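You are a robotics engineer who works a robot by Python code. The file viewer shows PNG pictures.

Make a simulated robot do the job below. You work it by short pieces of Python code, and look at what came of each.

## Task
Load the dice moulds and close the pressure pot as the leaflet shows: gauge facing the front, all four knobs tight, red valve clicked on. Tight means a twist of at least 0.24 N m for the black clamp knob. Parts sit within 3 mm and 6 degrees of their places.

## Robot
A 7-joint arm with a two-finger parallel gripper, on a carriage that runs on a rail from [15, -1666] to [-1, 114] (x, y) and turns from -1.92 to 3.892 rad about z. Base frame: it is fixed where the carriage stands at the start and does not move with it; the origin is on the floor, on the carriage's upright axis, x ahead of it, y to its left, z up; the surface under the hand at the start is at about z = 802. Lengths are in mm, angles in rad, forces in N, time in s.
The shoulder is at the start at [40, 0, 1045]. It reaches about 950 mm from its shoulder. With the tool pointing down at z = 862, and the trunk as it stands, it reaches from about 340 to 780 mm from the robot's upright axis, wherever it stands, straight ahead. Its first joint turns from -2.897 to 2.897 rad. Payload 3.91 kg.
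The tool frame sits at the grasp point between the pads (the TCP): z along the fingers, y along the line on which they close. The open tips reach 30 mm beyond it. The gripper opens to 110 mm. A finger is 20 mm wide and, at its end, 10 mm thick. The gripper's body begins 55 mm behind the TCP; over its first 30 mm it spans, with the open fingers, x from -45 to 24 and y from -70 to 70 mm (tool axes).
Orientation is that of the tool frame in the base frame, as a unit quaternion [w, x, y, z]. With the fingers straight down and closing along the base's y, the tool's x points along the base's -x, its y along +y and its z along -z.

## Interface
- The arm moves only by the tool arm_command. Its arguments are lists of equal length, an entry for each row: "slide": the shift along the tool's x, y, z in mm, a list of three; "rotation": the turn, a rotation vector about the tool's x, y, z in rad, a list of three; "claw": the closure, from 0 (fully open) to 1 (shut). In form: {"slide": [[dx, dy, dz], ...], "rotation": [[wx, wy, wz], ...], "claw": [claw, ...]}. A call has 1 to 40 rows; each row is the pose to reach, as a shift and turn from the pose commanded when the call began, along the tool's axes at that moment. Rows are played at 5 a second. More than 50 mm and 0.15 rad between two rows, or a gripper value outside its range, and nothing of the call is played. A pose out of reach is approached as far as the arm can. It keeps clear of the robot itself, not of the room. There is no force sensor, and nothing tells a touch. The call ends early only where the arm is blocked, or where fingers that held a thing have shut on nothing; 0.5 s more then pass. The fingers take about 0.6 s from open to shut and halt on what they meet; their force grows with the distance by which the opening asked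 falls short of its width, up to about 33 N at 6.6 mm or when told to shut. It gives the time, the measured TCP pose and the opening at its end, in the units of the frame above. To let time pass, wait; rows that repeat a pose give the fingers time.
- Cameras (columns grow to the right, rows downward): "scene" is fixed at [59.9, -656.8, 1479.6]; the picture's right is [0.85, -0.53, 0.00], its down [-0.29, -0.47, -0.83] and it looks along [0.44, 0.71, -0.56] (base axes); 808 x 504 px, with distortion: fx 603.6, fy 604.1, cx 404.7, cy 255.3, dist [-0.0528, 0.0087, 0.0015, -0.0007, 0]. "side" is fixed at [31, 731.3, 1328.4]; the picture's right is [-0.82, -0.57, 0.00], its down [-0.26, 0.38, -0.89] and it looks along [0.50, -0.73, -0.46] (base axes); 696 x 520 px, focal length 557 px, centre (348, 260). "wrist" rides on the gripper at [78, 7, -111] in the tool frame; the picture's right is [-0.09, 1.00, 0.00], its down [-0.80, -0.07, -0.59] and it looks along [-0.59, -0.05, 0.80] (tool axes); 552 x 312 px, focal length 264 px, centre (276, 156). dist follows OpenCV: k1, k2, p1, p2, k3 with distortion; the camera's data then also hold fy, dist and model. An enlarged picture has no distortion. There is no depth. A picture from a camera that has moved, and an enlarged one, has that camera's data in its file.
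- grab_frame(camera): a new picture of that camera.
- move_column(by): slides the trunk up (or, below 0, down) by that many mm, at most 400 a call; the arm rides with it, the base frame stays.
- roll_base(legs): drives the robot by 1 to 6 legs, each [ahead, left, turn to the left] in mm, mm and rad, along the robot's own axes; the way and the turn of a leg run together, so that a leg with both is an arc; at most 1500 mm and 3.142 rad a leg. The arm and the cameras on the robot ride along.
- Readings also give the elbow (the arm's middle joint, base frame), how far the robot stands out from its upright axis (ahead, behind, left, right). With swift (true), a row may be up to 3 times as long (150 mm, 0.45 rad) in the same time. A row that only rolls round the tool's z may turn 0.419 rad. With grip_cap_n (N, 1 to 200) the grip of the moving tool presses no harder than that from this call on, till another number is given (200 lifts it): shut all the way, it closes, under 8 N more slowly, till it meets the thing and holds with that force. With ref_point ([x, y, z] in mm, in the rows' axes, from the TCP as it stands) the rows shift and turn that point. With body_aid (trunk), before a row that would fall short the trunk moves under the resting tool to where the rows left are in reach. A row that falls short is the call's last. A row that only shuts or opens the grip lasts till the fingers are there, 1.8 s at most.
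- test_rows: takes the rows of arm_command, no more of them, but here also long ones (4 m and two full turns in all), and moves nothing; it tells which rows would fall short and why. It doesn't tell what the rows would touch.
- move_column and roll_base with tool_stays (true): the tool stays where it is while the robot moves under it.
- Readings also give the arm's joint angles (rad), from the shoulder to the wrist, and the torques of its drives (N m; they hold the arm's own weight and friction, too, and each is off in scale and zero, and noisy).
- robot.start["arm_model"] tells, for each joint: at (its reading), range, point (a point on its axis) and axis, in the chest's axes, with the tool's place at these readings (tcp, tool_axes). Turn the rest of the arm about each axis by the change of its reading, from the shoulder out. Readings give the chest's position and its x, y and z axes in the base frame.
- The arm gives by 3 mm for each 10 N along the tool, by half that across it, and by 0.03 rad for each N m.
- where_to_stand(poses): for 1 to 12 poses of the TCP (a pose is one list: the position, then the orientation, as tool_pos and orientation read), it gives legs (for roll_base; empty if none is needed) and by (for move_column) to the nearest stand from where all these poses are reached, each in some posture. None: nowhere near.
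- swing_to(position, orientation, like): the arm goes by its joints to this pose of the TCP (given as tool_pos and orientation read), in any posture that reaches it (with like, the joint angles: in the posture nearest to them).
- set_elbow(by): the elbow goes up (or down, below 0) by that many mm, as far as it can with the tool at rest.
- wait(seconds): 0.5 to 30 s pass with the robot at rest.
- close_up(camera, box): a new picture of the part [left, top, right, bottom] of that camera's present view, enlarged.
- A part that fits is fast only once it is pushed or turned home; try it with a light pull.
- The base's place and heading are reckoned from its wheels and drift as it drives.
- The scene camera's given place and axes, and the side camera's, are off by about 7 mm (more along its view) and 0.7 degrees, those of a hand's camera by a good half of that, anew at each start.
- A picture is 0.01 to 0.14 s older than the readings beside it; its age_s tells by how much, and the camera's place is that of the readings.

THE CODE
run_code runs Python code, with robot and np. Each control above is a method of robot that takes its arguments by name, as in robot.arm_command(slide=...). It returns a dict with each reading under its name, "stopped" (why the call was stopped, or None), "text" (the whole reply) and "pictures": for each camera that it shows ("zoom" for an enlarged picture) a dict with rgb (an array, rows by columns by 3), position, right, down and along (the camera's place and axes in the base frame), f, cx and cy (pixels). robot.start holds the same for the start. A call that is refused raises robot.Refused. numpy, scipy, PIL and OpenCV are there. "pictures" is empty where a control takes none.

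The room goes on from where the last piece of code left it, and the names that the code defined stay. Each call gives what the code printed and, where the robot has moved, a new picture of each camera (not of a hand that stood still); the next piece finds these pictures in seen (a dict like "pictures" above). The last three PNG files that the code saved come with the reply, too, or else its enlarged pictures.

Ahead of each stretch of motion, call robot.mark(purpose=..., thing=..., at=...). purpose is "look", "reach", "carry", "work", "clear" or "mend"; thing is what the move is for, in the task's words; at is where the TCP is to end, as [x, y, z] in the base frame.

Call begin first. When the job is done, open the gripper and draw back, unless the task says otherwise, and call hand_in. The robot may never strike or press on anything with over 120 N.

Request:
begin()

```text
The code runs in /workdir/runs/start0.
time: 0.0
tool_pos: [451.0, -223.9, 1202.2]
orientation: [0.0, 0.001, 1.0, 0.0]
finger_gap: 109.7
joint angles: [0.583, 0.182, 0.101, 1.508, -0.017, 1.454, -0.482]
joint torques: [0.73, -13.74, -0.71, -8.35, -0.02, -0.06, -0.28]
elbow: [129.3, -55.9, 1410.4]
trunk travel left (down, up): [-490.0, 100.0]
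robot x, y, heading: [-1.9, 1.7, 0.0]
stands out: [503.0, 209.0, 325.0, 1877.0]
chest position: [0.3, -0.7, 1044.1]
chest axes: [[1.0, 0.0, 0.0], [0.0, 1.0, 0.0], [0.0, 0.0, 1.0]]
at 0 s; pictures: scene, wrist, side
```

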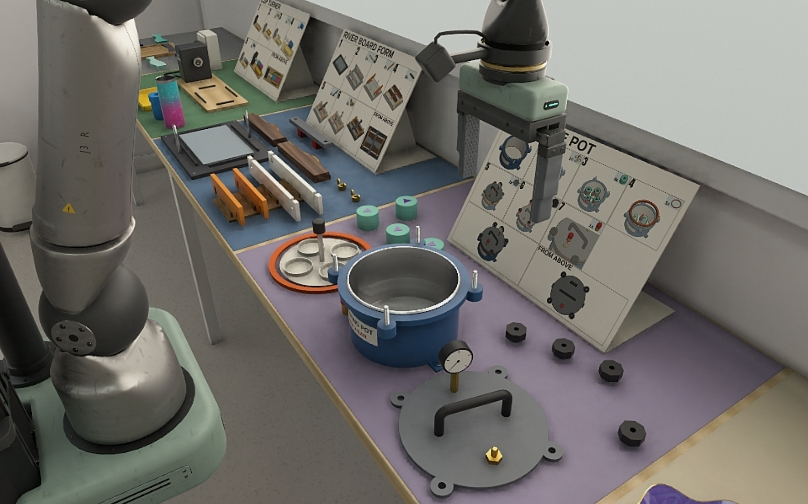

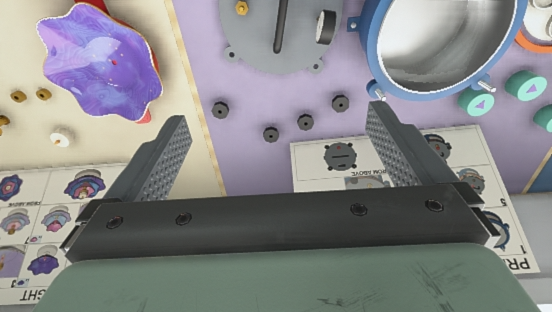

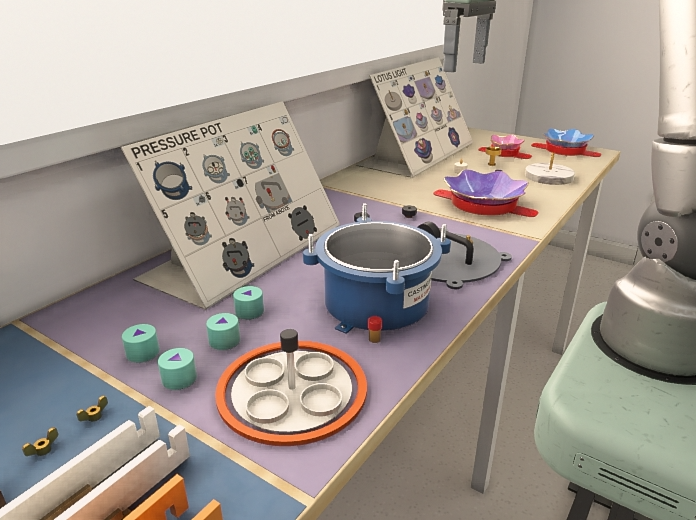

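```python
print(robot.start.keys())
print(robot.start['arm_model'])
r=robot.close_up(camera='side',box=[120,95,340,310])
print(r['text'])
r2=robot.close_up(camera='scene',box=[440,120,710,360])
for k,v in robot.start['pictures'].items(): print(k,{a:b for a,b in v.items() if a!='rgb'})
```

```text
dict_keys(['stopped', 'text', 'time', 'tool_pos', 'orientation', 'finger_gap', 'joint angles', 'joint torques', 'elbow', 'trunk travel left (down, up)', 'robot x, y, heading', 'stands out', 'chest position', 'chest axes', 'pictures', 'arm_model'])
{'at': [0.58294, 0.18099, 0.10071, 1.50744, -0.01815, 1.45421, -0.48189], 'range': [[-2.86234, 2.86234], [-1.46608, 2.05949], [-2.56563, 2.56563], [0.03491, 2.56563], [-2.86234, 2.86234], [-2.00713, 2.00713], [-3.00197, 3.00197]], 'point': [[40.0, 0.0, -160.0], [40.0, 0.0, 0.0], [57.1, -11.3, 112.1], [130.1, -54.9, 367.0], [235.1, -110.5, 391.1], [450.5, -223.2, 362.6], [450.5, -223.2, 292.6]], 'axis': [[0.0, 0.0, -1.0], [0.5505, 0.8348, 0.0], [0.1503, -0.0991, 0.9837], [0.4652, 0.885, 0.0181], [0.8801, -0.4602, -0.1164], [0.4634, 0.8862, 0.0001], [0.0, 0.0001, -1.0]], 'slides': [False, False, False, False, False, False, False], 'tcp': [450.5, -223.2, 157.6], 'tool_axes': [[-1.0, -0.0001, 0.0], [-0.0001, 1.0, 0.0001], [0.0, 0.0001, -1.0]]}
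2.42 times; it has an f, cx and cy of its own
scene {'position': array([  59.9, -656.8, 1479.6]), 'right': array([ 0.8489, -0.5285,  0.    ]), 'down': array([-0.2933, -0.4712, -0.8318]), 'along': array([ 0.4396,  0.7062, -0.555 ]), 'f': 603.6, 'cx': 404.7, 'cy': 255.3, 'fy': 604.1, 'dist': array([-0.0528,  0.0087,  0.0015, -0.0007,  0.    ]), 'model': 'radial', 'age_s': 0.063}
wrist {'position': array([ 373.6, -216. , 1314.4]), 'right': array([8.820e-02, 9.961e-01, 7.000e-04]), 'down': array([ 0.801 , -0.0713,  0.5944]), 'along': array([ 0.5922, -0.0519, -0.8041]), 'f': 264.0, 'cx': 276.0, 'cy': 156.0, 'age_s': 0.048}
side {'position': array([  31. ,  731.3, 1328.4]), 'right': array([-0.8218, -0.5698,  0.    ]), 'down': array([-0.2644,  0.3813, -0.8858]), 'along': array([ 0.5048, -0.7279, -0.4641]), 'f': 556.6, 'cx': 348.0, 'cy': 260.0, 'age_s': 0.058}
at 0 s; pictures: 002_zoom.png, 003_zoom.png
```

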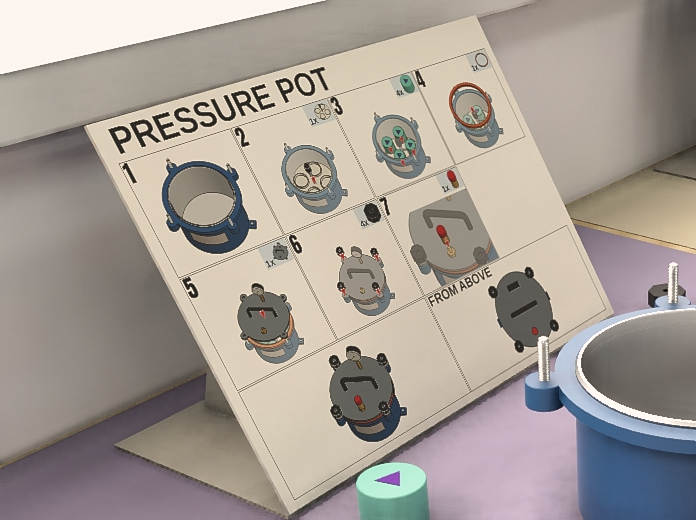

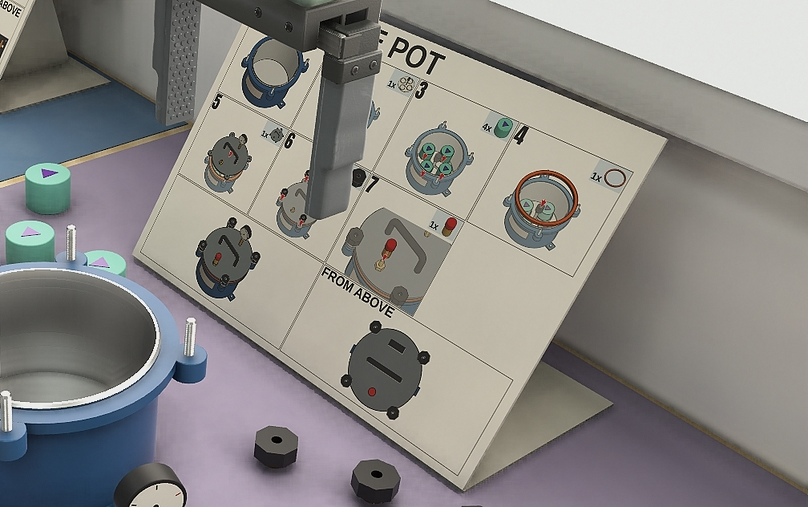

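```python
from PIL import Image
import cv2
def zoom(cam,box,name=None):
    r=robot.close_up(camera=cam,box=[int(b) for b in box])
    p=r['pictures']['zoom']
    if name: Image.fromarray(p['rgb']).save(name)
    return p
zs=[zoom('side',b) for b in ([145,140,235,205],[225,110,305,175],[175,190,265,255],[240,165,320,245])]
def mosaic(ps,name,cols=2):
    ims=[p['rgb'] if isinstance(p,dict) else p for p in ps]
    H=max(i.shape[0] for i in ims);W=max(i.shape[1] for i in ims)
    rows=(len(ims)+cols-1)//cols
    o=np.zeros((H*rows,W*cols,3),np.uint8)
    for k,i in enumerate(ims):
        o[(k//cols)*H:(k//cols)*H+i.shape[0],(k%cols)*W:(k%cols)*W+i.shape[1]]=i
    Image.fromarray(o).save(name)
mosaic(zs,'a.png')
zs=[zoom('scene',b) for b in ([560,150,690,245],[535,205,620,280],[530,255,620,330],[460,210,530,275])]
mosaic(zs,'b.png')
zoom('side',[205,230,275,285],'c.png')
```

```text
at 0 s; pictures: a.png, b.png, c.png
```

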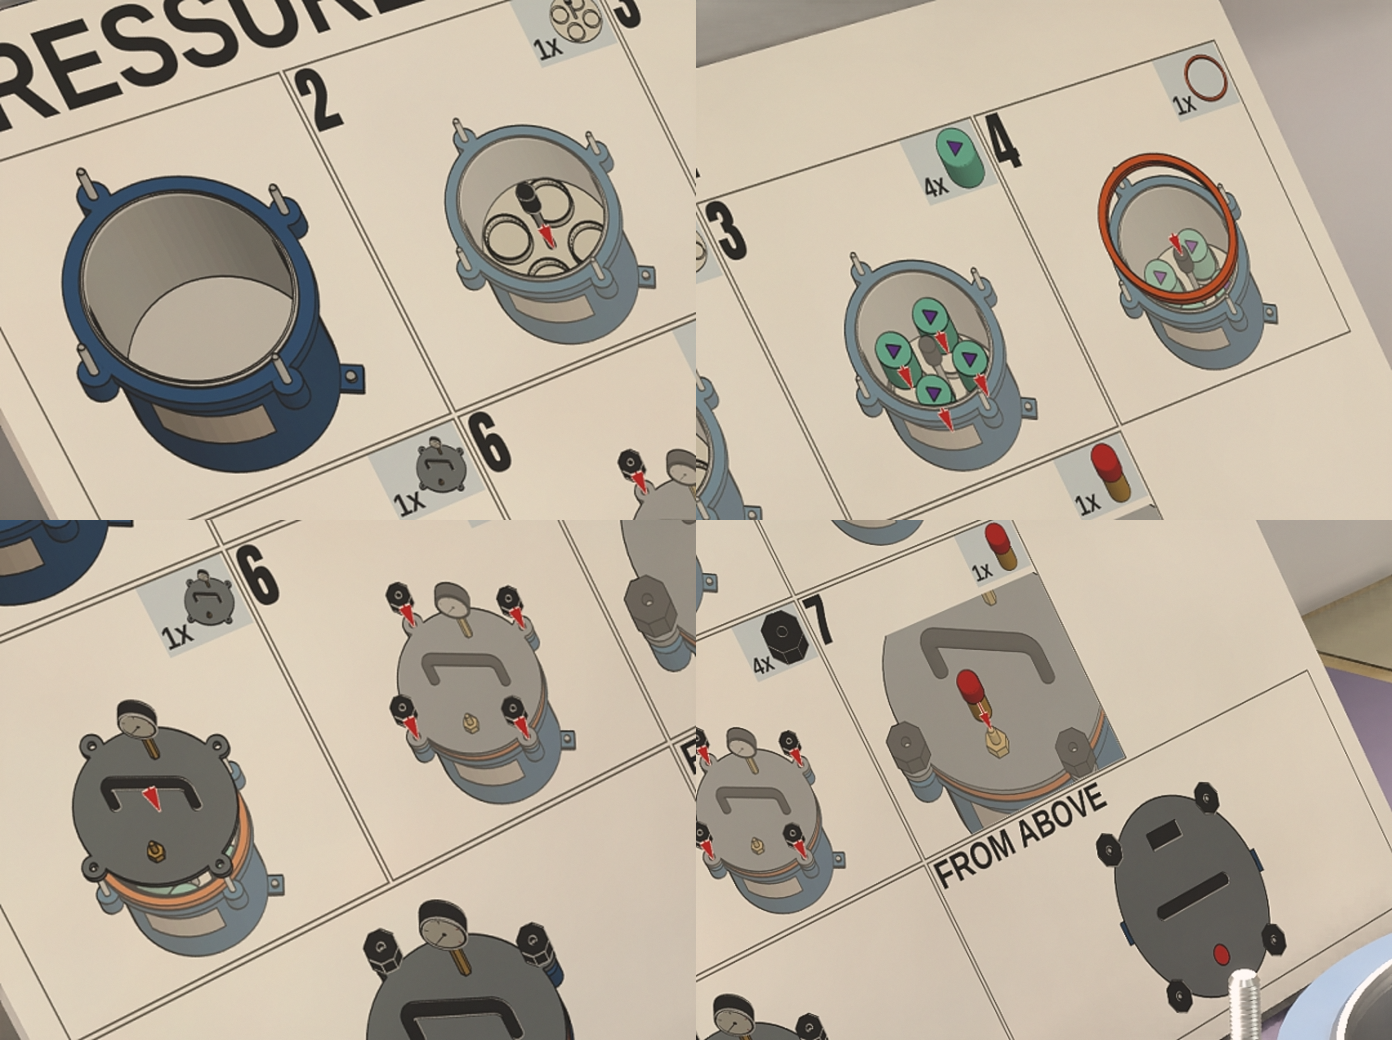

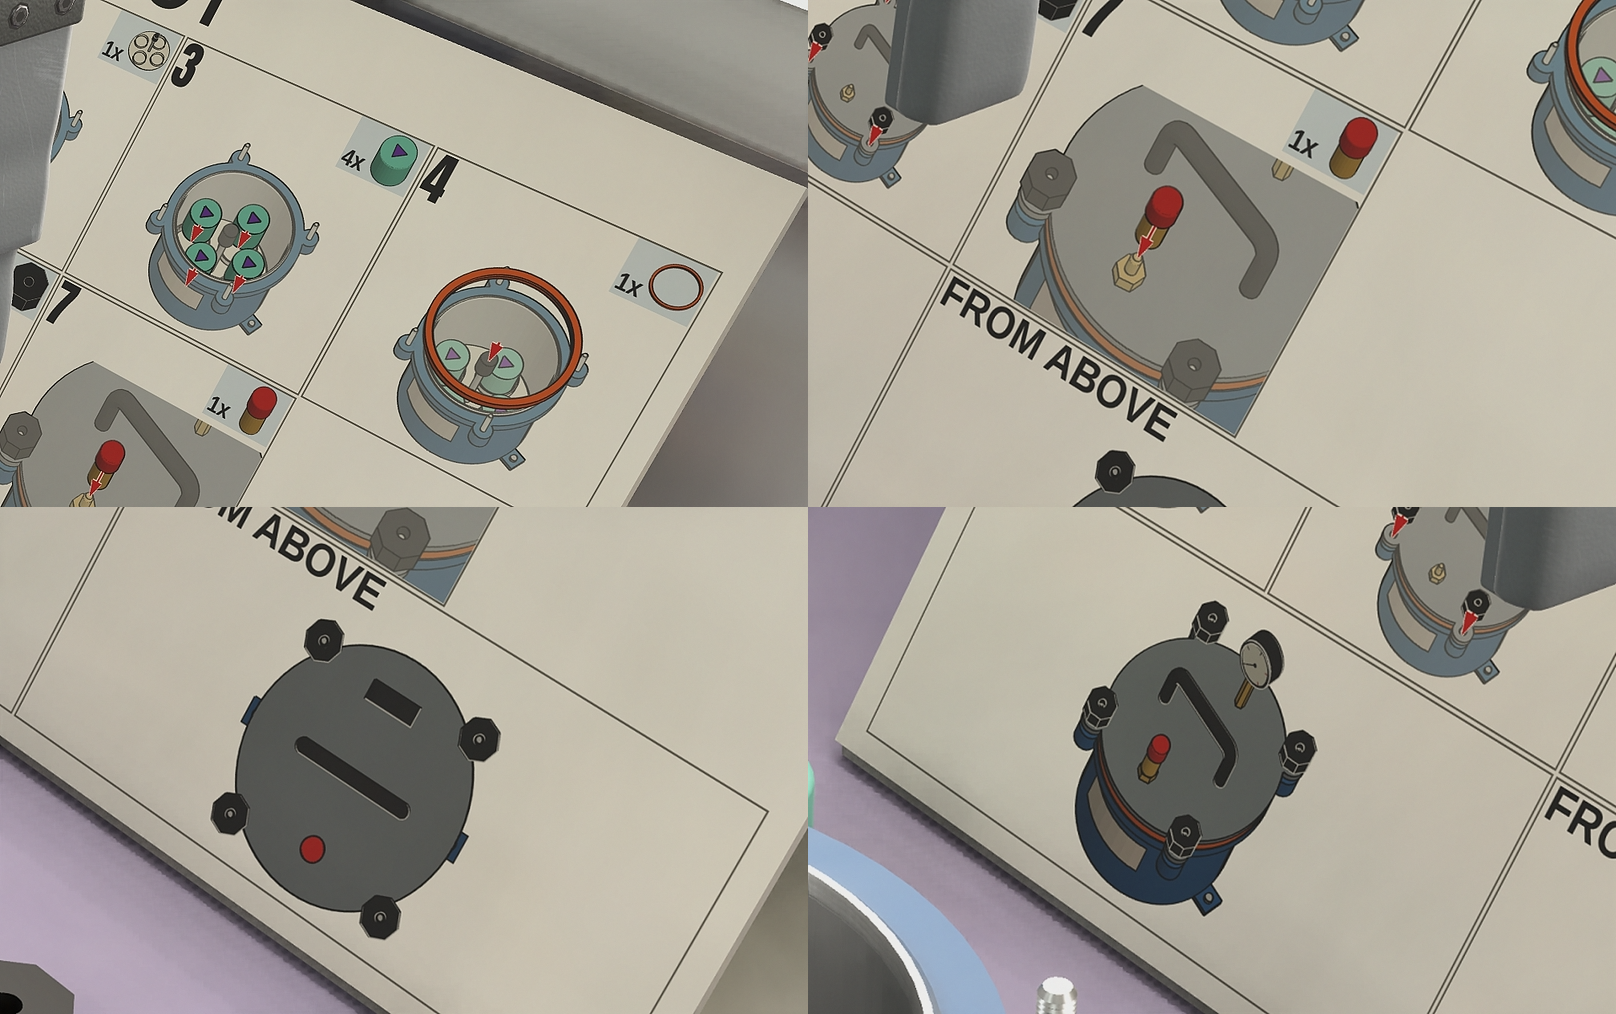

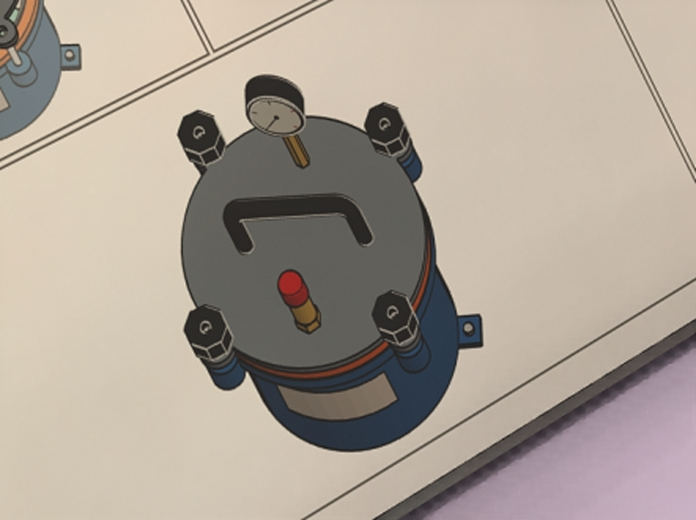

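```python
Z={}
Z['s_tray']=zoom('side',[205,315,385,450]);Z['s_pot']=zoom('side',[290,190,470,350]);Z['s_moulds']=zoom('side',[110,275,280,400]);Z['s_lid']=zoom('side',[390,190,530,300])
mosaic([Z[k] for k in ['s_tray','s_pot','s_moulds','s_lid']],'a.png')
Z['c_tray']=zoom('scene',[255,205,400,300]);Z['c_pot']=zoom('scene',[310,215,500,375]);Z['c_moulds']=zoom('scene',[345,185,460,260]);Z['c_lid']=zoom('scene',[380,330,580,503])
mosaic([Z[k] for k in ['c_tray','c_pot','c_moulds','c_lid']],'b.png')
Z['c_knobs']=zoom('scene',[490,310,660,455])
Z['w_pot']=zoom('wrist',[335,0,552,130]);Z['w_lid']=zoom('wrist',[195,0,365,150])
mosaic([Z[k] for k in ['c_knobs','w_pot','w_lid']],'c.png')
for k in Z: print(k,{a:b for a,b in Z[k].items() if a in('f','cx','cy')},Z[k]['rgb'].shape)
```

```text
s_tray {'f': 2143.9, 'cx': 552.1, 'cy': -211.9} (520, 696, 3)
s_pot {'f': 1808.9, 'cx': 244.0, 'cy': 227.5} (520, 696, 3)
s_moulds {'f': 2278.7, 'cx': 974.4, 'cy': -57.3} (520, 696, 3)
s_lid {'f': 2631.1, 'cx': -181.5, 'cy': 330.9} (520, 696, 3)
c_tray {'f': 3212.7, 'cx': 816.2, 'cy': 268.4} (507, 808, 3)
c_pot {'f': 1908.3, 'cx': 402.9, 'cy': 127.4} (507, 808, 3)
c_moulds {'f': 4071.8, 'cx': 418.4, 'cy': 474.6} (507, 808, 3)
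c_lid {'f': 1741.4, 'cx': 183.6, 'cy': -215.6} (507, 808, 3)
c_knobs {'f': 2073.1, 'cx': -187.8, 'cy': -187.9} (507, 808, 3)
w_pot {'f': 633.7, 'cx': -110.4, 'cy': 374.4} (312, 552, 3)
w_lid {'f': 549.2, 'cx': 267.7, 'cy': 324.5} (312, 552, 3)
at 0 s; pictures: a.png, b.png, c.png
```

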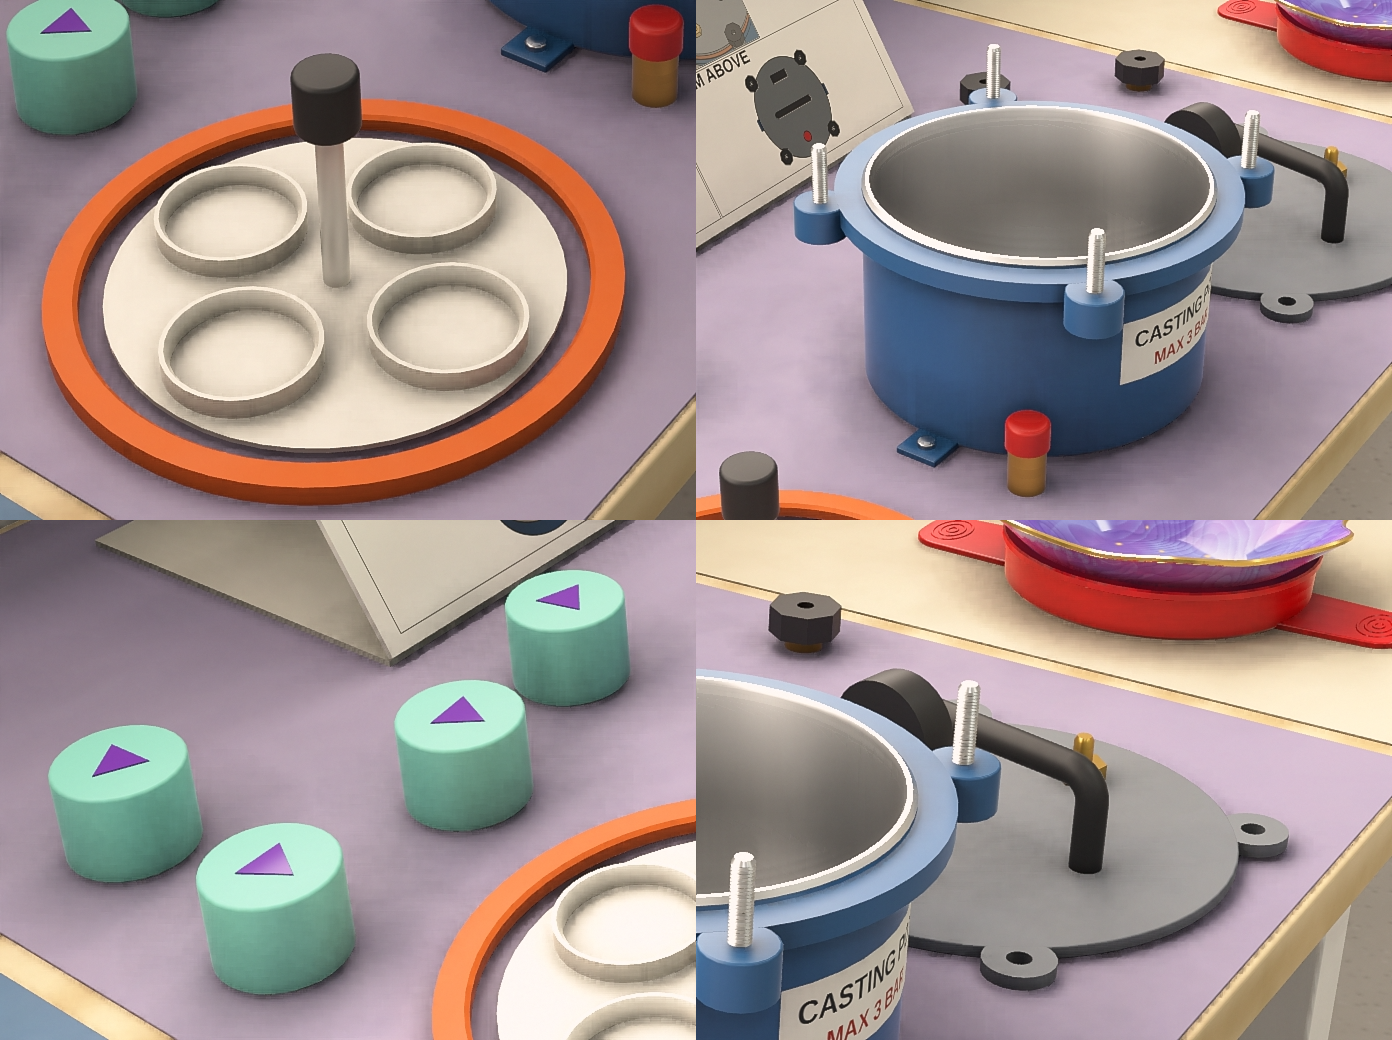

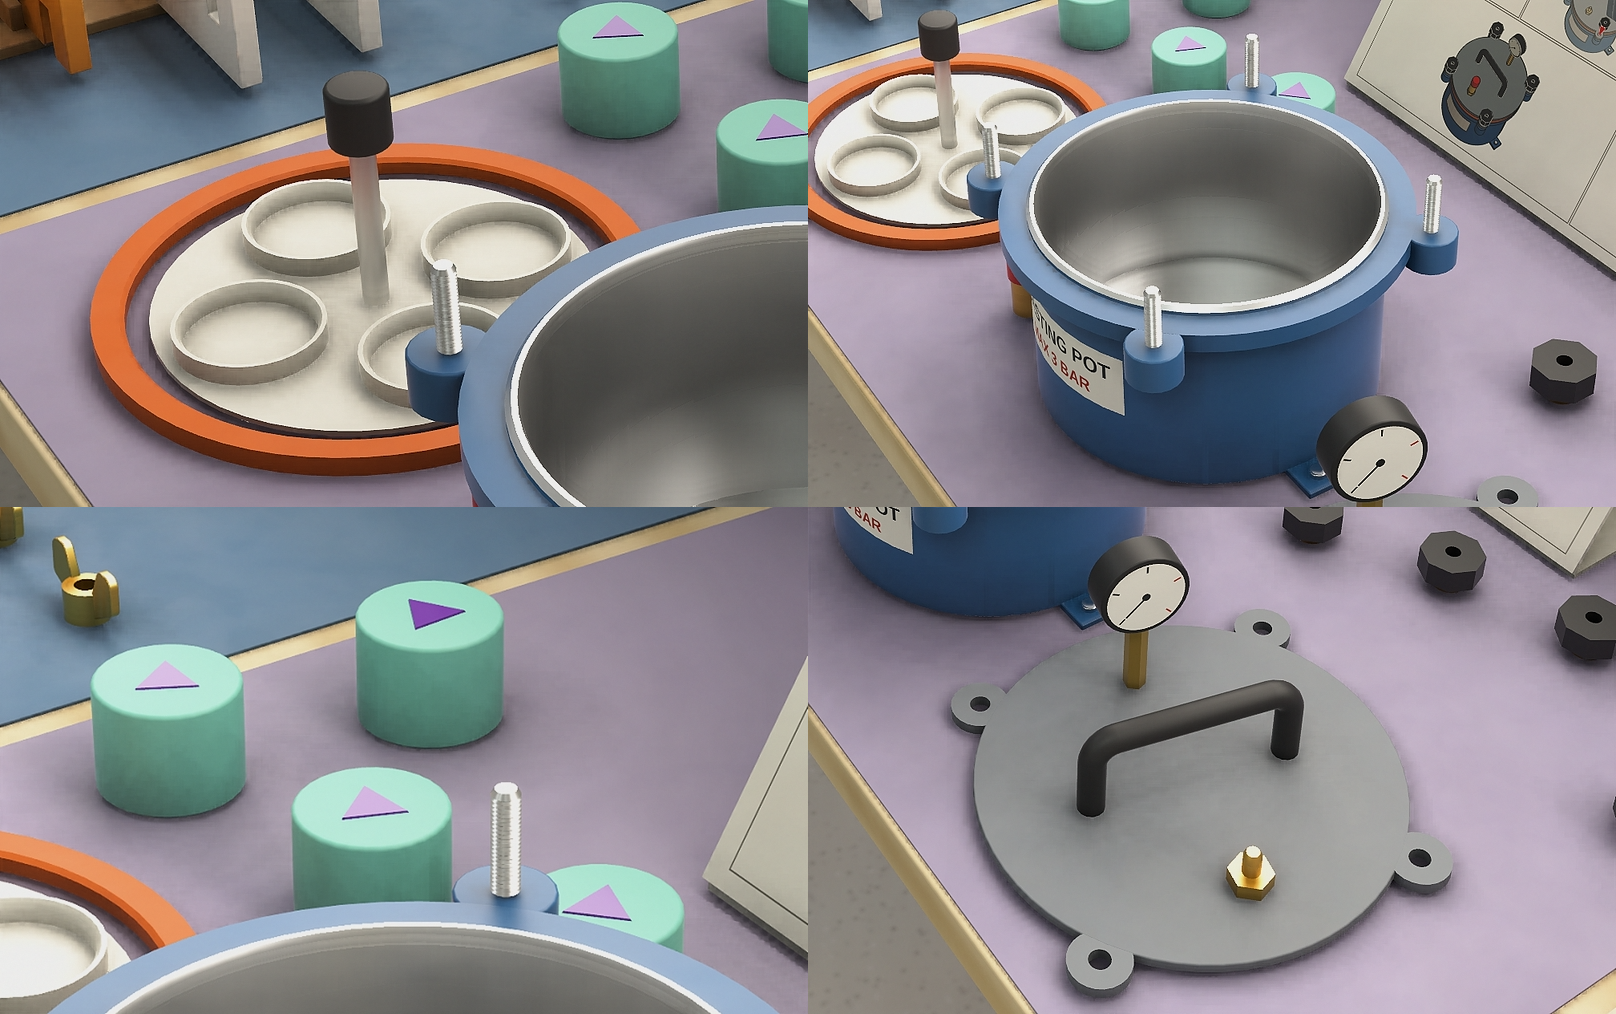

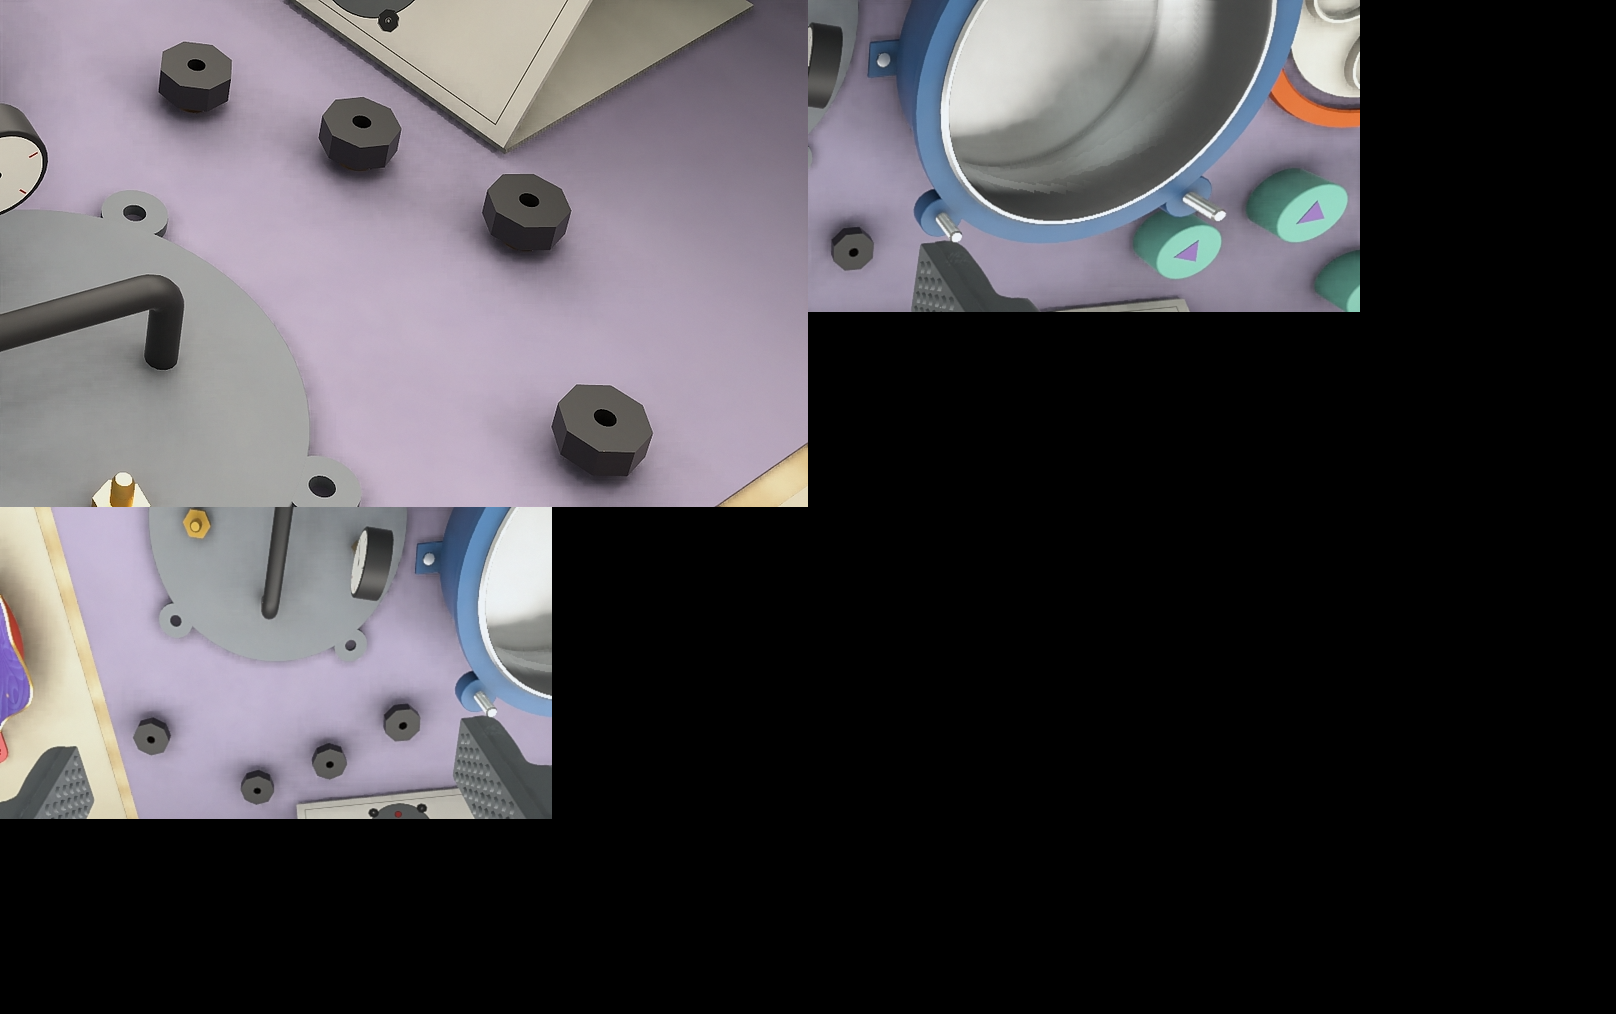

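```python
from scipy.spatial.transform import Rotation as Rot
from scipy.optimize import least_squares
np.set_printoptions(precision=2,suppress=True,linewidth=150)
def camR(p): return np.array([p['right'],p['down'],p['along']],float).T
def ray0(p,u,v):
    d=camR(p)@np.array([(u-p['cx'])/p['f'],(v-p['cy'])/p.get('fy',p['f']),1]);return np.array(p['position'],float),d/np.linalg.norm(d)
def tri(rays):
    A=np.zeros((3,3));b=np.zeros(3)
    for o,d in rays:
        M=np.eye(3)-np.outer(d,d);A+=M;b+=M@o
    x=np.linalg.solve(A,b)
    return x,[round(float(np.linalg.norm(np.cross(x-o,d))),1) for o,d in rays]
def onz(r,z):
    o,d=r;return o+d*(z-o[2])/d[2]
F={'A':[('s_pot',297,46),('c_pot',626,177),('w_pot',149,237)],
'B':[('s_pot',124,146),('c_pot',444,36),('w_pot',411,215)],
'C':[('s_pot',401,231),('c_pot',182,126)],
'D':[('s_pot',556,112),('c_pot',344,289)],
'traytop':[('s_tray',325,72),('c_tray',356,87)],
'nip':[('s_lid',388,216),('c_lid',444,345)],
'k4':[('s_lid',109,85),('c_knobs',605,417),('w_lid',151,233)],
'm1':[('s_moulds',119,243),('c_moulds',430,106)],
'm2':[('s_moulds',270,343),('c_moulds',167,172)],
'm3':[('s_moulds',460,194),('c_moulds',371,299)],
'm4':[('s_moulds',565,79),('c_moulds',602,400)],
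'lidh':[('s_lid',324,438),('c_lid',172,197)],
'lidh2':[('s_lid',557,309),('c_lid',291,452)],
}
for k,v in F.items(): print(k,*tri([ray0(Z[a],u,w) for a,u,w in v]))
print(onz(ray0(Z['s_pot'],331,488),802))
print(Z['c_pot'].keys())
import os; print(os.listdir('.'))
```

```text
A [552.17 -70.16 944.87] [1.8, 0.5, 1.7]
B [551.43  88.85 943.76] [1.6, 0.8, 2.1]
C [390.52  87.03 942.19] [0.4, 0.4]
D [391.31 -72.89 943.76] [1.3, 1.3]
traytop [444.71 272.51 895.91] [0.4, 0.4]
nip [ 428.78 -283.49  832.11] [2.3, 2.3]
k4 [ 611.4  -355.39  826.89] [3.1, 3.6, 3.4]
m1 [685.75 341.07 839.41] [0.4, 0.4]
m2 [592.04 349.04 839.23] [0.9, 0.9]
m3 [605.65 246.75 839.67] [0.3, 0.3]
m4 [632.44 161.95 839.99] [0.1, 0.1]
lidh [ 382.75 -124.18  808.67] [2.0, 2.0]
lidh2 [ 347.31 -280.41  810.89] [2.8, 2.8]
[411.08 108.16 802.  ]
dict_keys(['position', 'right', 'down', 'along', 'f', 'cx', 'cy', 'age_s', 'rgb'])
['now.json', '.link', '.new', 'a.png', '.mark', 'c.png', '.shown', 'printed.txt', 'pics', 'b.png']
at 0 s; pictures: none, as the robot has not moved
```

```python
Z['g_c0']=zoom('scene',[440,85,590,235],'a.png')
Z['g_s0']=zoom('side',[420,0,520,80],'b.png')
p=robot.grab_frame(camera='wrist')['pictures']['wrist'];Z['w0']=p
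Image.fromarray(cv2.resize(p['rgb'],None,fx=2.5,fy=2.5,interpolation=cv2.INTER_CUBIC)).save('c.png')
for k in ['g_c0','g_s0']: print(k,{a:b for a,b in Z[k].items() if a in('f','cx','cy')})
```

```text
g_c0 {'f': 2014.4, 'cx': 32.4, 'cy': 574.4}
g_s0 {'f': 3617.7, 'cx': -445.0, 'cy': 1690.0}
at 0 s; pictures: a.png, b.png, c.png
```

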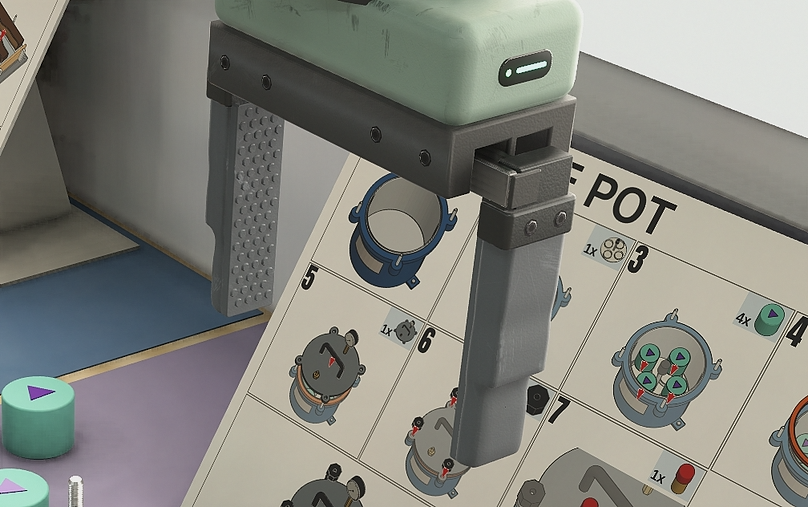

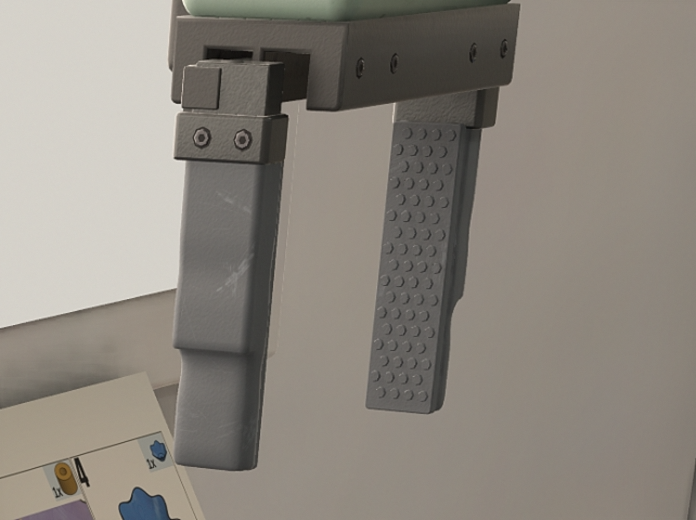

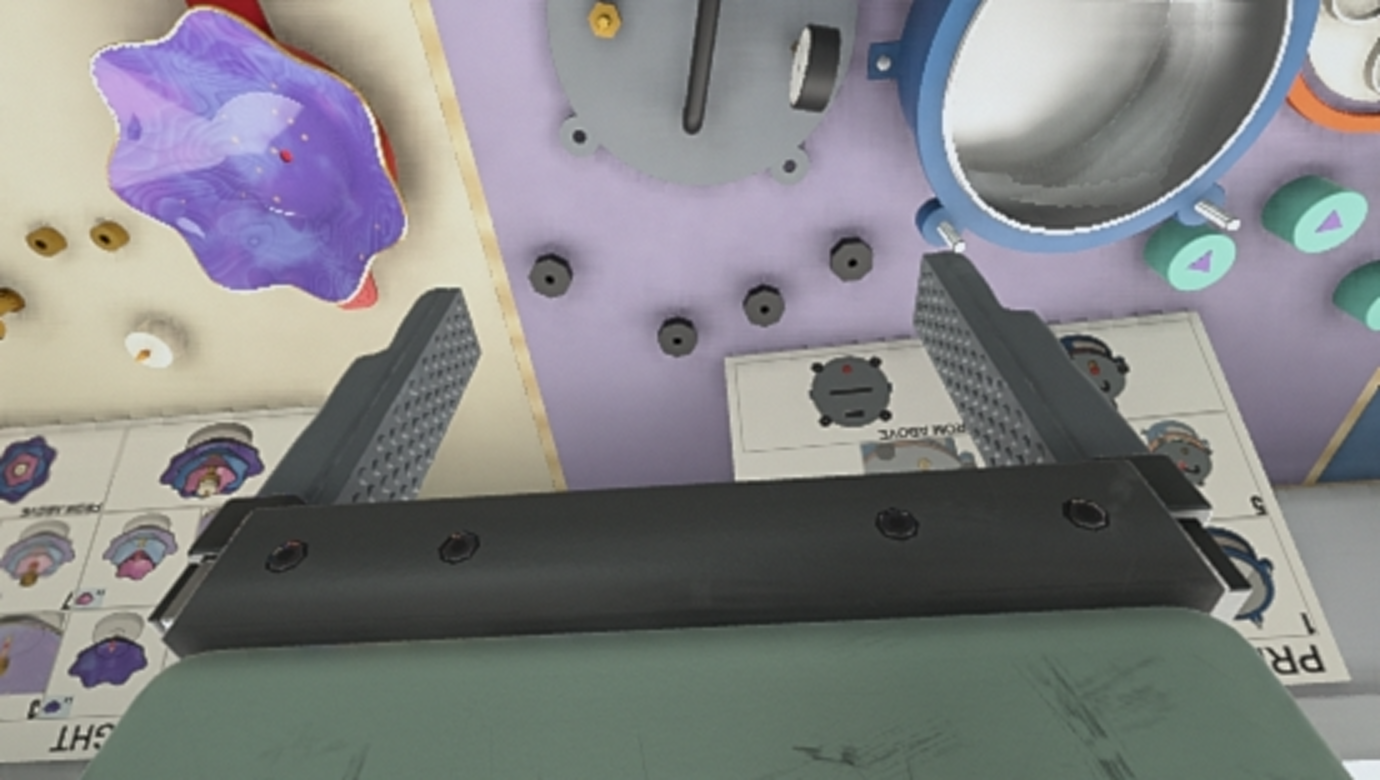

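```python
def q2R(q): return Rot.from_quat([q[1],q[2],q[3],q[0]]).as_matrix()
def R2q(R):
    q=Rot.from_matrix(R).as_quat();return [q[3],q[0],q[1],q[2]]
ST={'p':np.array(robot.start['tool_pos'],float),'R':q2R(robot.start['orientation']),'gap':robot.start['finger_gap'],'r':robot.start}
print(robot.start['orientation'],robot.start['tool_pos'])
def ortho(M):
    u,s,vt=np.linalg.svd(M);return u@vt
w=robot.start['pictures']['wrist']
WN=(ST['R'].T@(w['position']-ST['p']),ortho(ST['R'].T@camR(w)));print(WN[0]);print(np.array2string(WN[1],precision=4))
CAL={'scene':np.zeros(6),'side':np.zeros(6),'wrist':np.zeros(6)}
def tag(p,cam):
    p['cam']=cam;p['tp']=ST['p'].copy();p['tR']=ST['R'].copy();p['gap']=ST['gap'];p['R0']=ortho(camR(p));return p
for k,p in Z.items():
    tag(p,'wrist' if k[0]=='w' else 'side' if (k[0]=='s' or k=='g_s0') else 'scene')
def zoom(cam,box,name=None):
    r=robot.close_up(camera=cam,box=[int(round(b)) for b in box])
    p=tag(r['pictures']['zoom'],cam)
    if name: Image.fromarray(p['rgb']).save(name)
    return p
def grab(cam): return tag(robot.grab_frame(camera=cam)['pictures'][cam],cam)
def pose(p,cal=None):
    c=(cal or CAL)[p['cam']];R=p['R0']
    return np.array(p['position'])+R@c[:3],R@Rot.from_rotvec(c[3:6]).as_matrix()
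def proj(p,X,cal=None):
    o,R=pose(p,cal);x=(np.asarray(X,float)-o)@R
    a=x[...,0]/x[...,2];b=x[...,1]/x[...,2]
    if 'dist' in p:
        k1,k2,p1,p2,k3=p['dist'];r2=a*a+b*b;s=1+k1*r2+k2*r2*r2
        a,b=a*s+2*p1*a*b+p2*(r2+2*a*a),b*s+p1*(r2+2*b*b)+2*p2*a*b
    return np.stack([p['cx']+p['f']*a,p['cy']+p.get('fy',p['f'])*b],-1)
def ray(p,u,v):
    o,R=pose(p);d=R@np.array([(u-p['cx'])/p['f'],(v-p['cy'])/p['f'],1]);return o,d/np.linalg.norm(d)
FULL={c:tag(dict(robot.start['pictures'][c]),c) for c in('scene','side')}
def zat(cam,X,m=6):
    f=FULL[cam] if cam!='wrist' else grab('wrist')
    H,W=f['rgb'].shape[:2];u,v=proj(f,X);w,h=W/m/2,H/m/2
    u=np.clip(u,w,W-w);v=np.clip(v,h,H-h)
    return zoom(cam,[u-w,v-h,u+w,v+h])
def patch(p,uv,half=30,s=5,label=''):
    # continuous pixel coords: pixel i spans i..i+1
    M=np.array([[s,0,(half-uv[0]+0.5)*s-0.5],[0,s,(half-uv[1]+0.5)*s-0.5]],float)
    im=cv2.warpAffine(p['rgb'],M,(2*half*s,2*half*s),flags=cv2.INTER_CUBIC)
    c=half*s
    cv2.line(im,(c-6,c),(c+6,c),(255,0,0),1);cv2.line(im,(c,c-6),(c,c+6),(255,0,0),1)
    cv2.putText(im,label,(3,14),0,0.5,(255,255,0),1);im[-1,:]=0;im[:,-1]=0
    return im
PT={k:tri([ray(Z[a],u,w) for a,u,w in v])[0] for k,v in F.items()}
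for k,a,b in [('k1',(196,65),(403,219)),('k2',(361,122),(330,257)),('k3',(529,200),(257,284))]:
    PT[k]=tri([ray(Z['c_knobs'],*a),ray(Z['w_lid'],*b)])[0];F[k]=[('c_knobs',*a),('w_lid',*b)]
for k,a,b in [('lidh3',(612,351),(176,114)),('lidh4',(454,121),(350,138))]:
    PT[k]=tri([ray(Z['c_lid'],*a),ray(Z['w_lid'],*b)])[0];F[k]=[('c_lid',*a),('w_lid',*b)]
F['nip'].append(('w_lid',195,20));F['m3'].append(('w_pot',504,213));F['m4'].append(('w_pot',382,252))
OBS=[]
for k,v in F.items():
    for a,u,w in v: OBS.append((Z[a],k,u,w,3 if k[0]=='m' or k=='traytop' else 1.2))
# screws s1..s4 along tool y ; tips t(x sign)(y sign)
for k,a,b,c in [('s4',(225,62),(360,68),(1087,513)),('s3',(266,82),(394,63),(897,523)),('s2',(376,134),(473,53),(459,547)),('s1',(425,158),(504,49),(286,556))]:
    OBS+=[(Z['g_c0'],k,*a,1.2),(Z['g_s0'],k,*b,1.2),(Z['w0'],k,c[0]/2.5,c[1]/2.5,1)]
OBS+=[(Z['w0'],'t+-',461/2.5,288/2.5,1),(Z['w0'],'t--',481/2.5,351/2.5,1),(Z['w0'],'t++',922/2.5,254/2.5,1),(Z['w0'],'t-+',913/2.5,322/2.5,1),
(Z['g_s0'],'t--',366,408,2),(Z['g_s0'],'t+-',429,414,2),(Z['g_c0'],'t++',227,318,2),(Z['g_c0'],'t-+',272,308,2)]
SC=np.array([24,50,27,-63.])
def toolpt(k,sc,gap):
    if k[0]=='s': return np.array([sc[0],{'1':-sc[1],'2':-sc[2],'3':sc[2],'4':sc[1]}[k[1]],sc[3]])
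    return np.array([10 if k[1]=='+' else -10,gap/2 if k[2]=='+' else -gap/2,30.])
def istool(k): return k in('s1','s2','s3','s4','t++','t+-','t-+','t--')
SAMEZ=[['A','B','C','D'],['k1','k2','k3','k4'],['lidh','lidh2','lidh3','lidh4'],['m1','m2','m3','m4']]
def BA(verbose=True):
    global SC
    names=sorted({o[1] for o in OBS if not istool(o[1])});cams=['scene','side','wrist']
    x0=np.concatenate([CAL[c] for c in cams]+[SC]+[PT[n] for n in names])
    def un(x): return {c:x[6*i:6*i+6] for i,c in enumerate(cams)},x[18:22],{n:x[22+3*i:25+3*i] for i,n in enumerate(names)}
    def res(x):
        cal,sc,pt=un(x);r=[]
        for p,k,u,v,s in OBS:
            X=p['tp']+p['tR']@toolpt(k,sc,p['gap']) if istool(k) else pt[k]
            r+=list((proj(p,X,cal)-[u,v])/s)
        for c in cams:
            k=0.6 if c=='wrist' else 1
            r+=list(cal[c]/(k*np.array([4,4,7,.008,.008,.008])))
        for g in SAMEZ:
            g=[n for n in g if n in pt];z=np.array([pt[n][2] for n in g]);r+=list((z-z.mean())/0.1)
        ds=[]
        for g in (['A','B','C','D'],['lidh','lidh2','lidh3','lidh4']):
            P=[pt[n] for n in g]
            ds+=[np.linalg.norm(P[i]-P[(i+1)%4]) for i in range(4)]+[np.linalg.norm(P[i]-P[i+2])/2**.5 for i in range(2)]
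        r+=list((np.array(ds)-np.mean(ds))/0.1)
        return np.array(r)
    s=least_squares(res,x0,loss='soft_l1',f_scale=2,x_scale='jac')
    cal,SC,pt=un(s.x);CAL.update(cal);PT.update(pt)
    if verbose:
        for c in cams: print(c,cal[c][:3],np.degrees(cal[c][3:]))
        print('SC',SC,'rms',np.sqrt(np.mean(s.fun[:2*len(OBS)]**2)))
        for i,o in enumerate(OBS):
            e=s.fun[2*i:2*i+2]
            if np.abs(e).max()>2: print(' bad',i,o[0]['cam'],o[1],e*o[4])
        print({n:pt[n].round(1).tolist() for n in names})
BA()
```

```text
[0.0, 0.001, 1.0, 0.0] [451.0, -223.9, 1202.2]
[  77.42    7.75 -112.2 ]
[[-0.0862 -0.8011 -0.5923]
 [ 0.9963 -0.0697 -0.0507]
 [-0.0007 -0.5944  0.8041]]
scene [0.42 2.04 4.86] [ 0.2  -0.05  0.46]
side [-1.38 -2.14  6.17] [-0.15 -0.16 -0.15]
wrist [-1.6  -1.35 -3.07] [-0.22  0.18 -0.19]
SC [ 22.8   45.65  25.01 -63.65] rms 0.4783179937797976
{'A': [553.6, -67.6, 943.0], 'B': [552.3, 92.0, 943.0], 'C': [392.7, 90.7, 943.0], 'D': [394.0, -68.9, 943.0], 'k1': [618.3, -105.1, 824.6], 'k2': [655.6, -177.0, 824.6], 'k3': [681.5, -254.0, 824.6], 'k4': [613.4, -353.3, 824.6], 'lidh': [384.8, -119.8, 809.6], 'lidh2': [349.9, -275.6, 809.7], 'lidh3': [505.6, -310.5, 809.7], 'lidh4': [540.5, -154.8, 809.6], 'm1': [686.5, 342.5, 840.5], 'm2': [593.0, 350.6, 840.5], 'm3': [606.7, 248.9, 840.5], 'm4': [633.4, 164.7, 840.5], 'nip': [431.0, -278.6, 830.9], 'traytop': [446.3, 274.6, 897.6]}
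at 0 s; pictures: none, as the robot has not moved
```

```python
from scipy.ndimage import map_coordinates, gaussian_filter
def circ(c,r,a): return np.stack([c[0]+r*np.cos(a),c[1]+r*np.sin(a),np.full_like(a,c[2])],-1)
def fit2d(P):
    A=np.c_[2*P[:,:2],np.ones(len(P))];s=np.linalg.lstsq(A,(P[:,:2]**2).sum(1),rcond=None)[0]
    r=np.sqrt(s[2]+s[0]**2+s[1]**2);return np.array([s[0],s[1],r,np.std(np.linalg.norm(P[:,:2]-s[:2],axis=1))])
def cpts(p,pts,z): return fit2d(np.array([onz(ray(p,*q),z) for q in pts]))
def cboth(L,zs):
    for z in zs: print(z,[cpts(p,pts,z) for p,pts in L])
print('gasket outer top');cboth([(Z['s_tray'],[(42,300),(330,488),(624,262),(200,117),(500,122),(100,423),(560,403)]),(Z['c_tray'],[(90,305),(340,458),(420,143),(600,192),(200,176)])],[805,808,811])
print('gasket inner top');cboth([(Z['s_tray'],[(77,300),(330,459),(591,262),(400,120)])],[808])
print('tray');cboth([(Z['s_tray'],[(103,300),(330,448),(567,268),(400,139)]),(Z['c_tray'],[(149,310),(350,430),(420,179),(250,194)])],[803,805,807])
print('lip outer top');cboth([(Z['s_pot'],[(165,180),(340,265),(520,182),(345,102)]),(Z['c_pot'],[(220,200),(400,306),(580,195),(400,97)])],[910,915,920])
print('flange');cboth([(Z['s_pot'],[(138,187),(300,283),(548,187),(200,258)]),(Z['c_pot'],[(192,205),(420,336),(609,205),(400,88)])],[910,915])
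print('stud base C',tri([ray(Z['s_pot'],399,290),ray(Z['c_tray'],450,348)]),'D',tri([ray(Z['s_lid'],268,240),ray(Z['c_pot'],346,344)]))
print('tray post base',tri([ray(Z['s_tray'],337,280),ray(Z['c_tray'],375,301)]))
for a,b in [((230,212),(496,242)),((242,342),(316,219)),((449,317),(249,324))]: print('pocket',tri([ray(Z['s_tray'],*a),ray(Z['c_tray'],*b)]))
print('foot bolt',tri([ray(Z['w_pot'],75,60),ray(Z['c_pot'],509,469)]))
print('handle foot',tri([ray(Z['s_lid'],389,346),ray(Z['c_lid'],284,299)]))
C0=np.mean([PT[k] for k in 'ABCD'],0);print(C0)
a=zat('side',C0+[-60,70,-25]);b=zat('scene',C0+[-65,-70,-25]);c=zat('side',[411,110,825]);d=zat('side',PT['k4'])
Z['s_rim']=a;Z['c_rim']=b;Z['s_valve']=c;Z['s_k4']=d
mosaic([a,b,c,d],'a.png')
```

```text
gasket outer top
805 [array([452.95, 268.58, 107.2 ,   1.65]), array([447.87, 285.9 , 106.02,   2.42])]
808 [array([450.55, 271.21, 106.58,   1.64]), array([446.14, 281.69, 105.55,   2.41])]
811 [array([448.16, 273.84, 105.97,   1.63]), array([444.41, 277.48, 105.07,   2.4 ])]
gasket inner top
808 [array([448.15, 272.73,  92.63,   0.14])]
tray
803 [array([449.55, 271.08,  84.51,   0.2 ]), array([446.88, 284.43,  84.74,   3.38])]
805 [array([447.97, 272.82,  84.19,   0.2 ]), array([445.73, 281.64,  84.49,   3.37])]
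807 [array([446.39, 274.56,  83.87,   0.2 ]), array([444.59, 278.84,  84.24,   3.36])]
lip outer top
910 [array([480.01,   1.01,  94.24,   1.76]), array([478.55,  19.8 ,  91.37,   0.2 ])]
915 [array([474.69,   9.71,  93.11,   1.74]), array([474.87,  13.83,  90.56,   0.2 ])]
920 [array([469.37,  18.4 ,  91.98,   1.72]), array([471.18,   7.87,  89.75,   0.2 ])]
flange
910 [array([474.04,   9.86, 106.03,   0.36]), array([475.23,  14.17, 106.23,   0.77])]
915 [array([468.79,  18.45, 104.76,   0.36]), array([471.57,   8.25, 105.29,   0.76])]
stud base C (array([392.41,  90.85, 912.32]), [0.0, 0.0]) D (array([393.42, -69.9 , 912.34]), [0.1, 0.1])
tray post base (array([445.84, 274.91, 805.82]), [0.5, 0.5])
pocket (array([497.1 , 275.38, 813.62]), [0.3, 0.3])
pocket (array([445.72, 325.53, 814.51]), [0.1, 0.1])
pocket (array([395.38, 274.27, 814.1 ]), [0.0, 0.0])
foot bolt (array([473.39, -89.71, 809.5 ]), [0.4, 0.4])
handle foot (array([ 395.32, -204.34,  809.6 ]), [0.1, 0.1])
[473.17  11.57 943.01]
at 0 s; pictures: a.png
```

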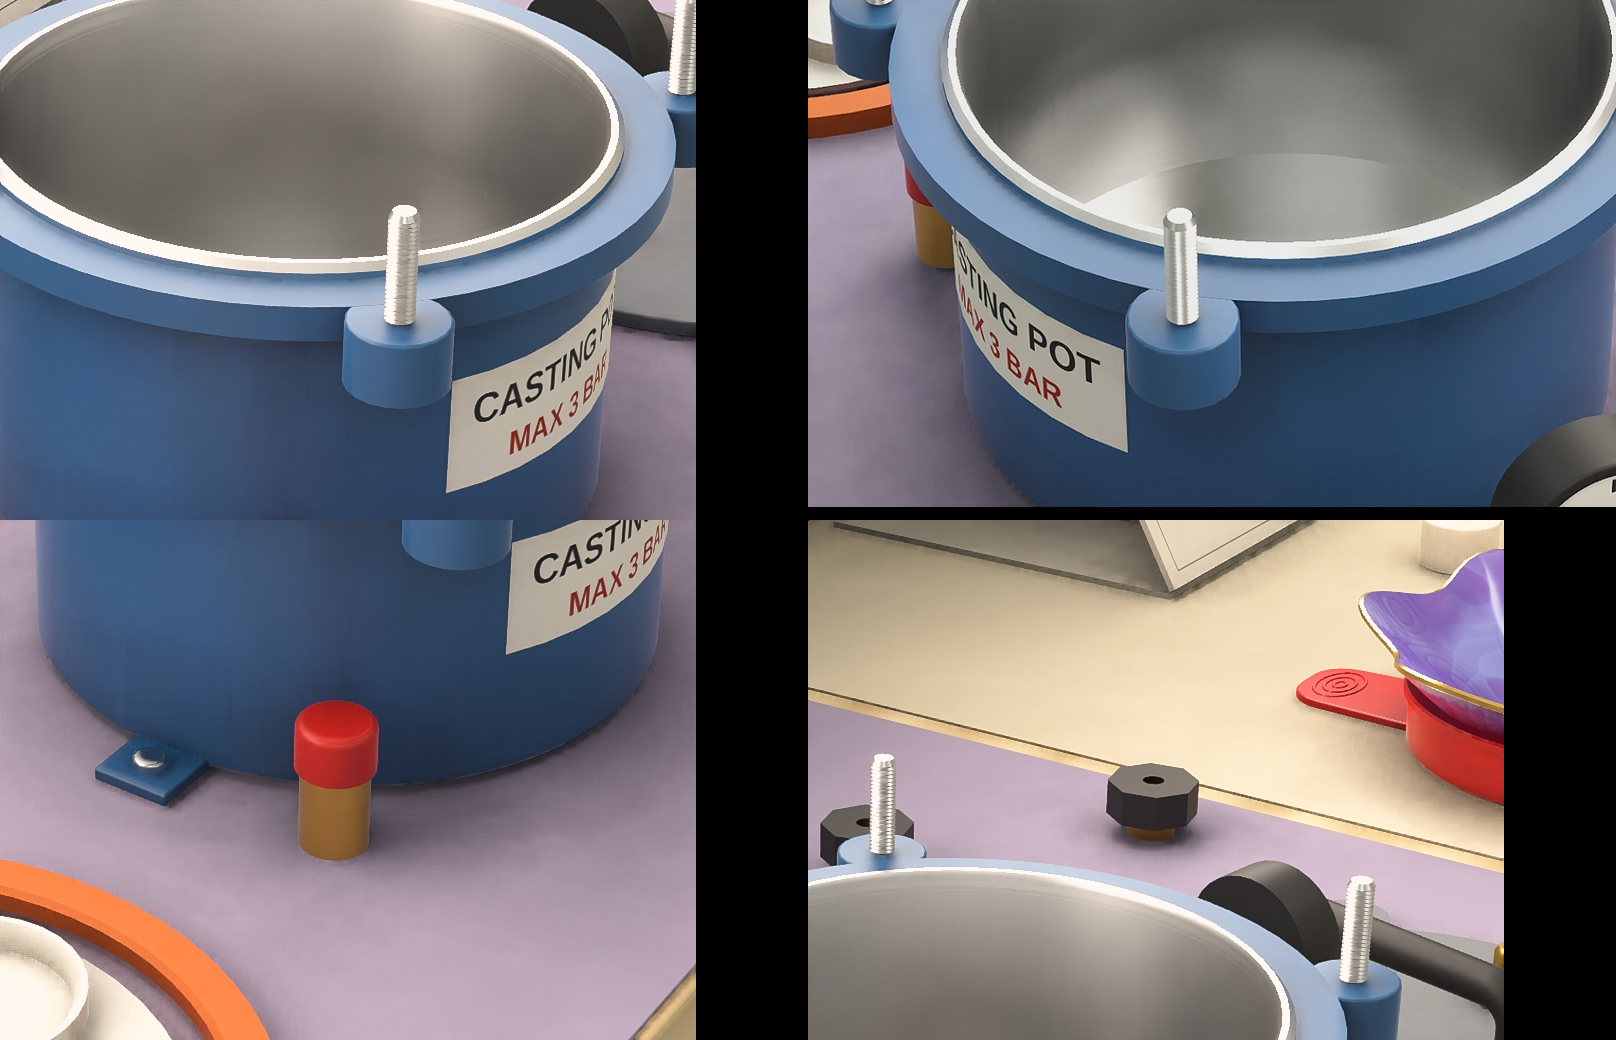

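```python
a=zoom('side',[195,148,237,188]);b=zoom('scene',[570,170,618,215]);c=zoom('scene',[618,192,668,242]);d=zoom('side',[235,135,270,170])
mosaic([a,b,c,d],'a.png')
```

```text
at 0 s; pictures: a.png
```

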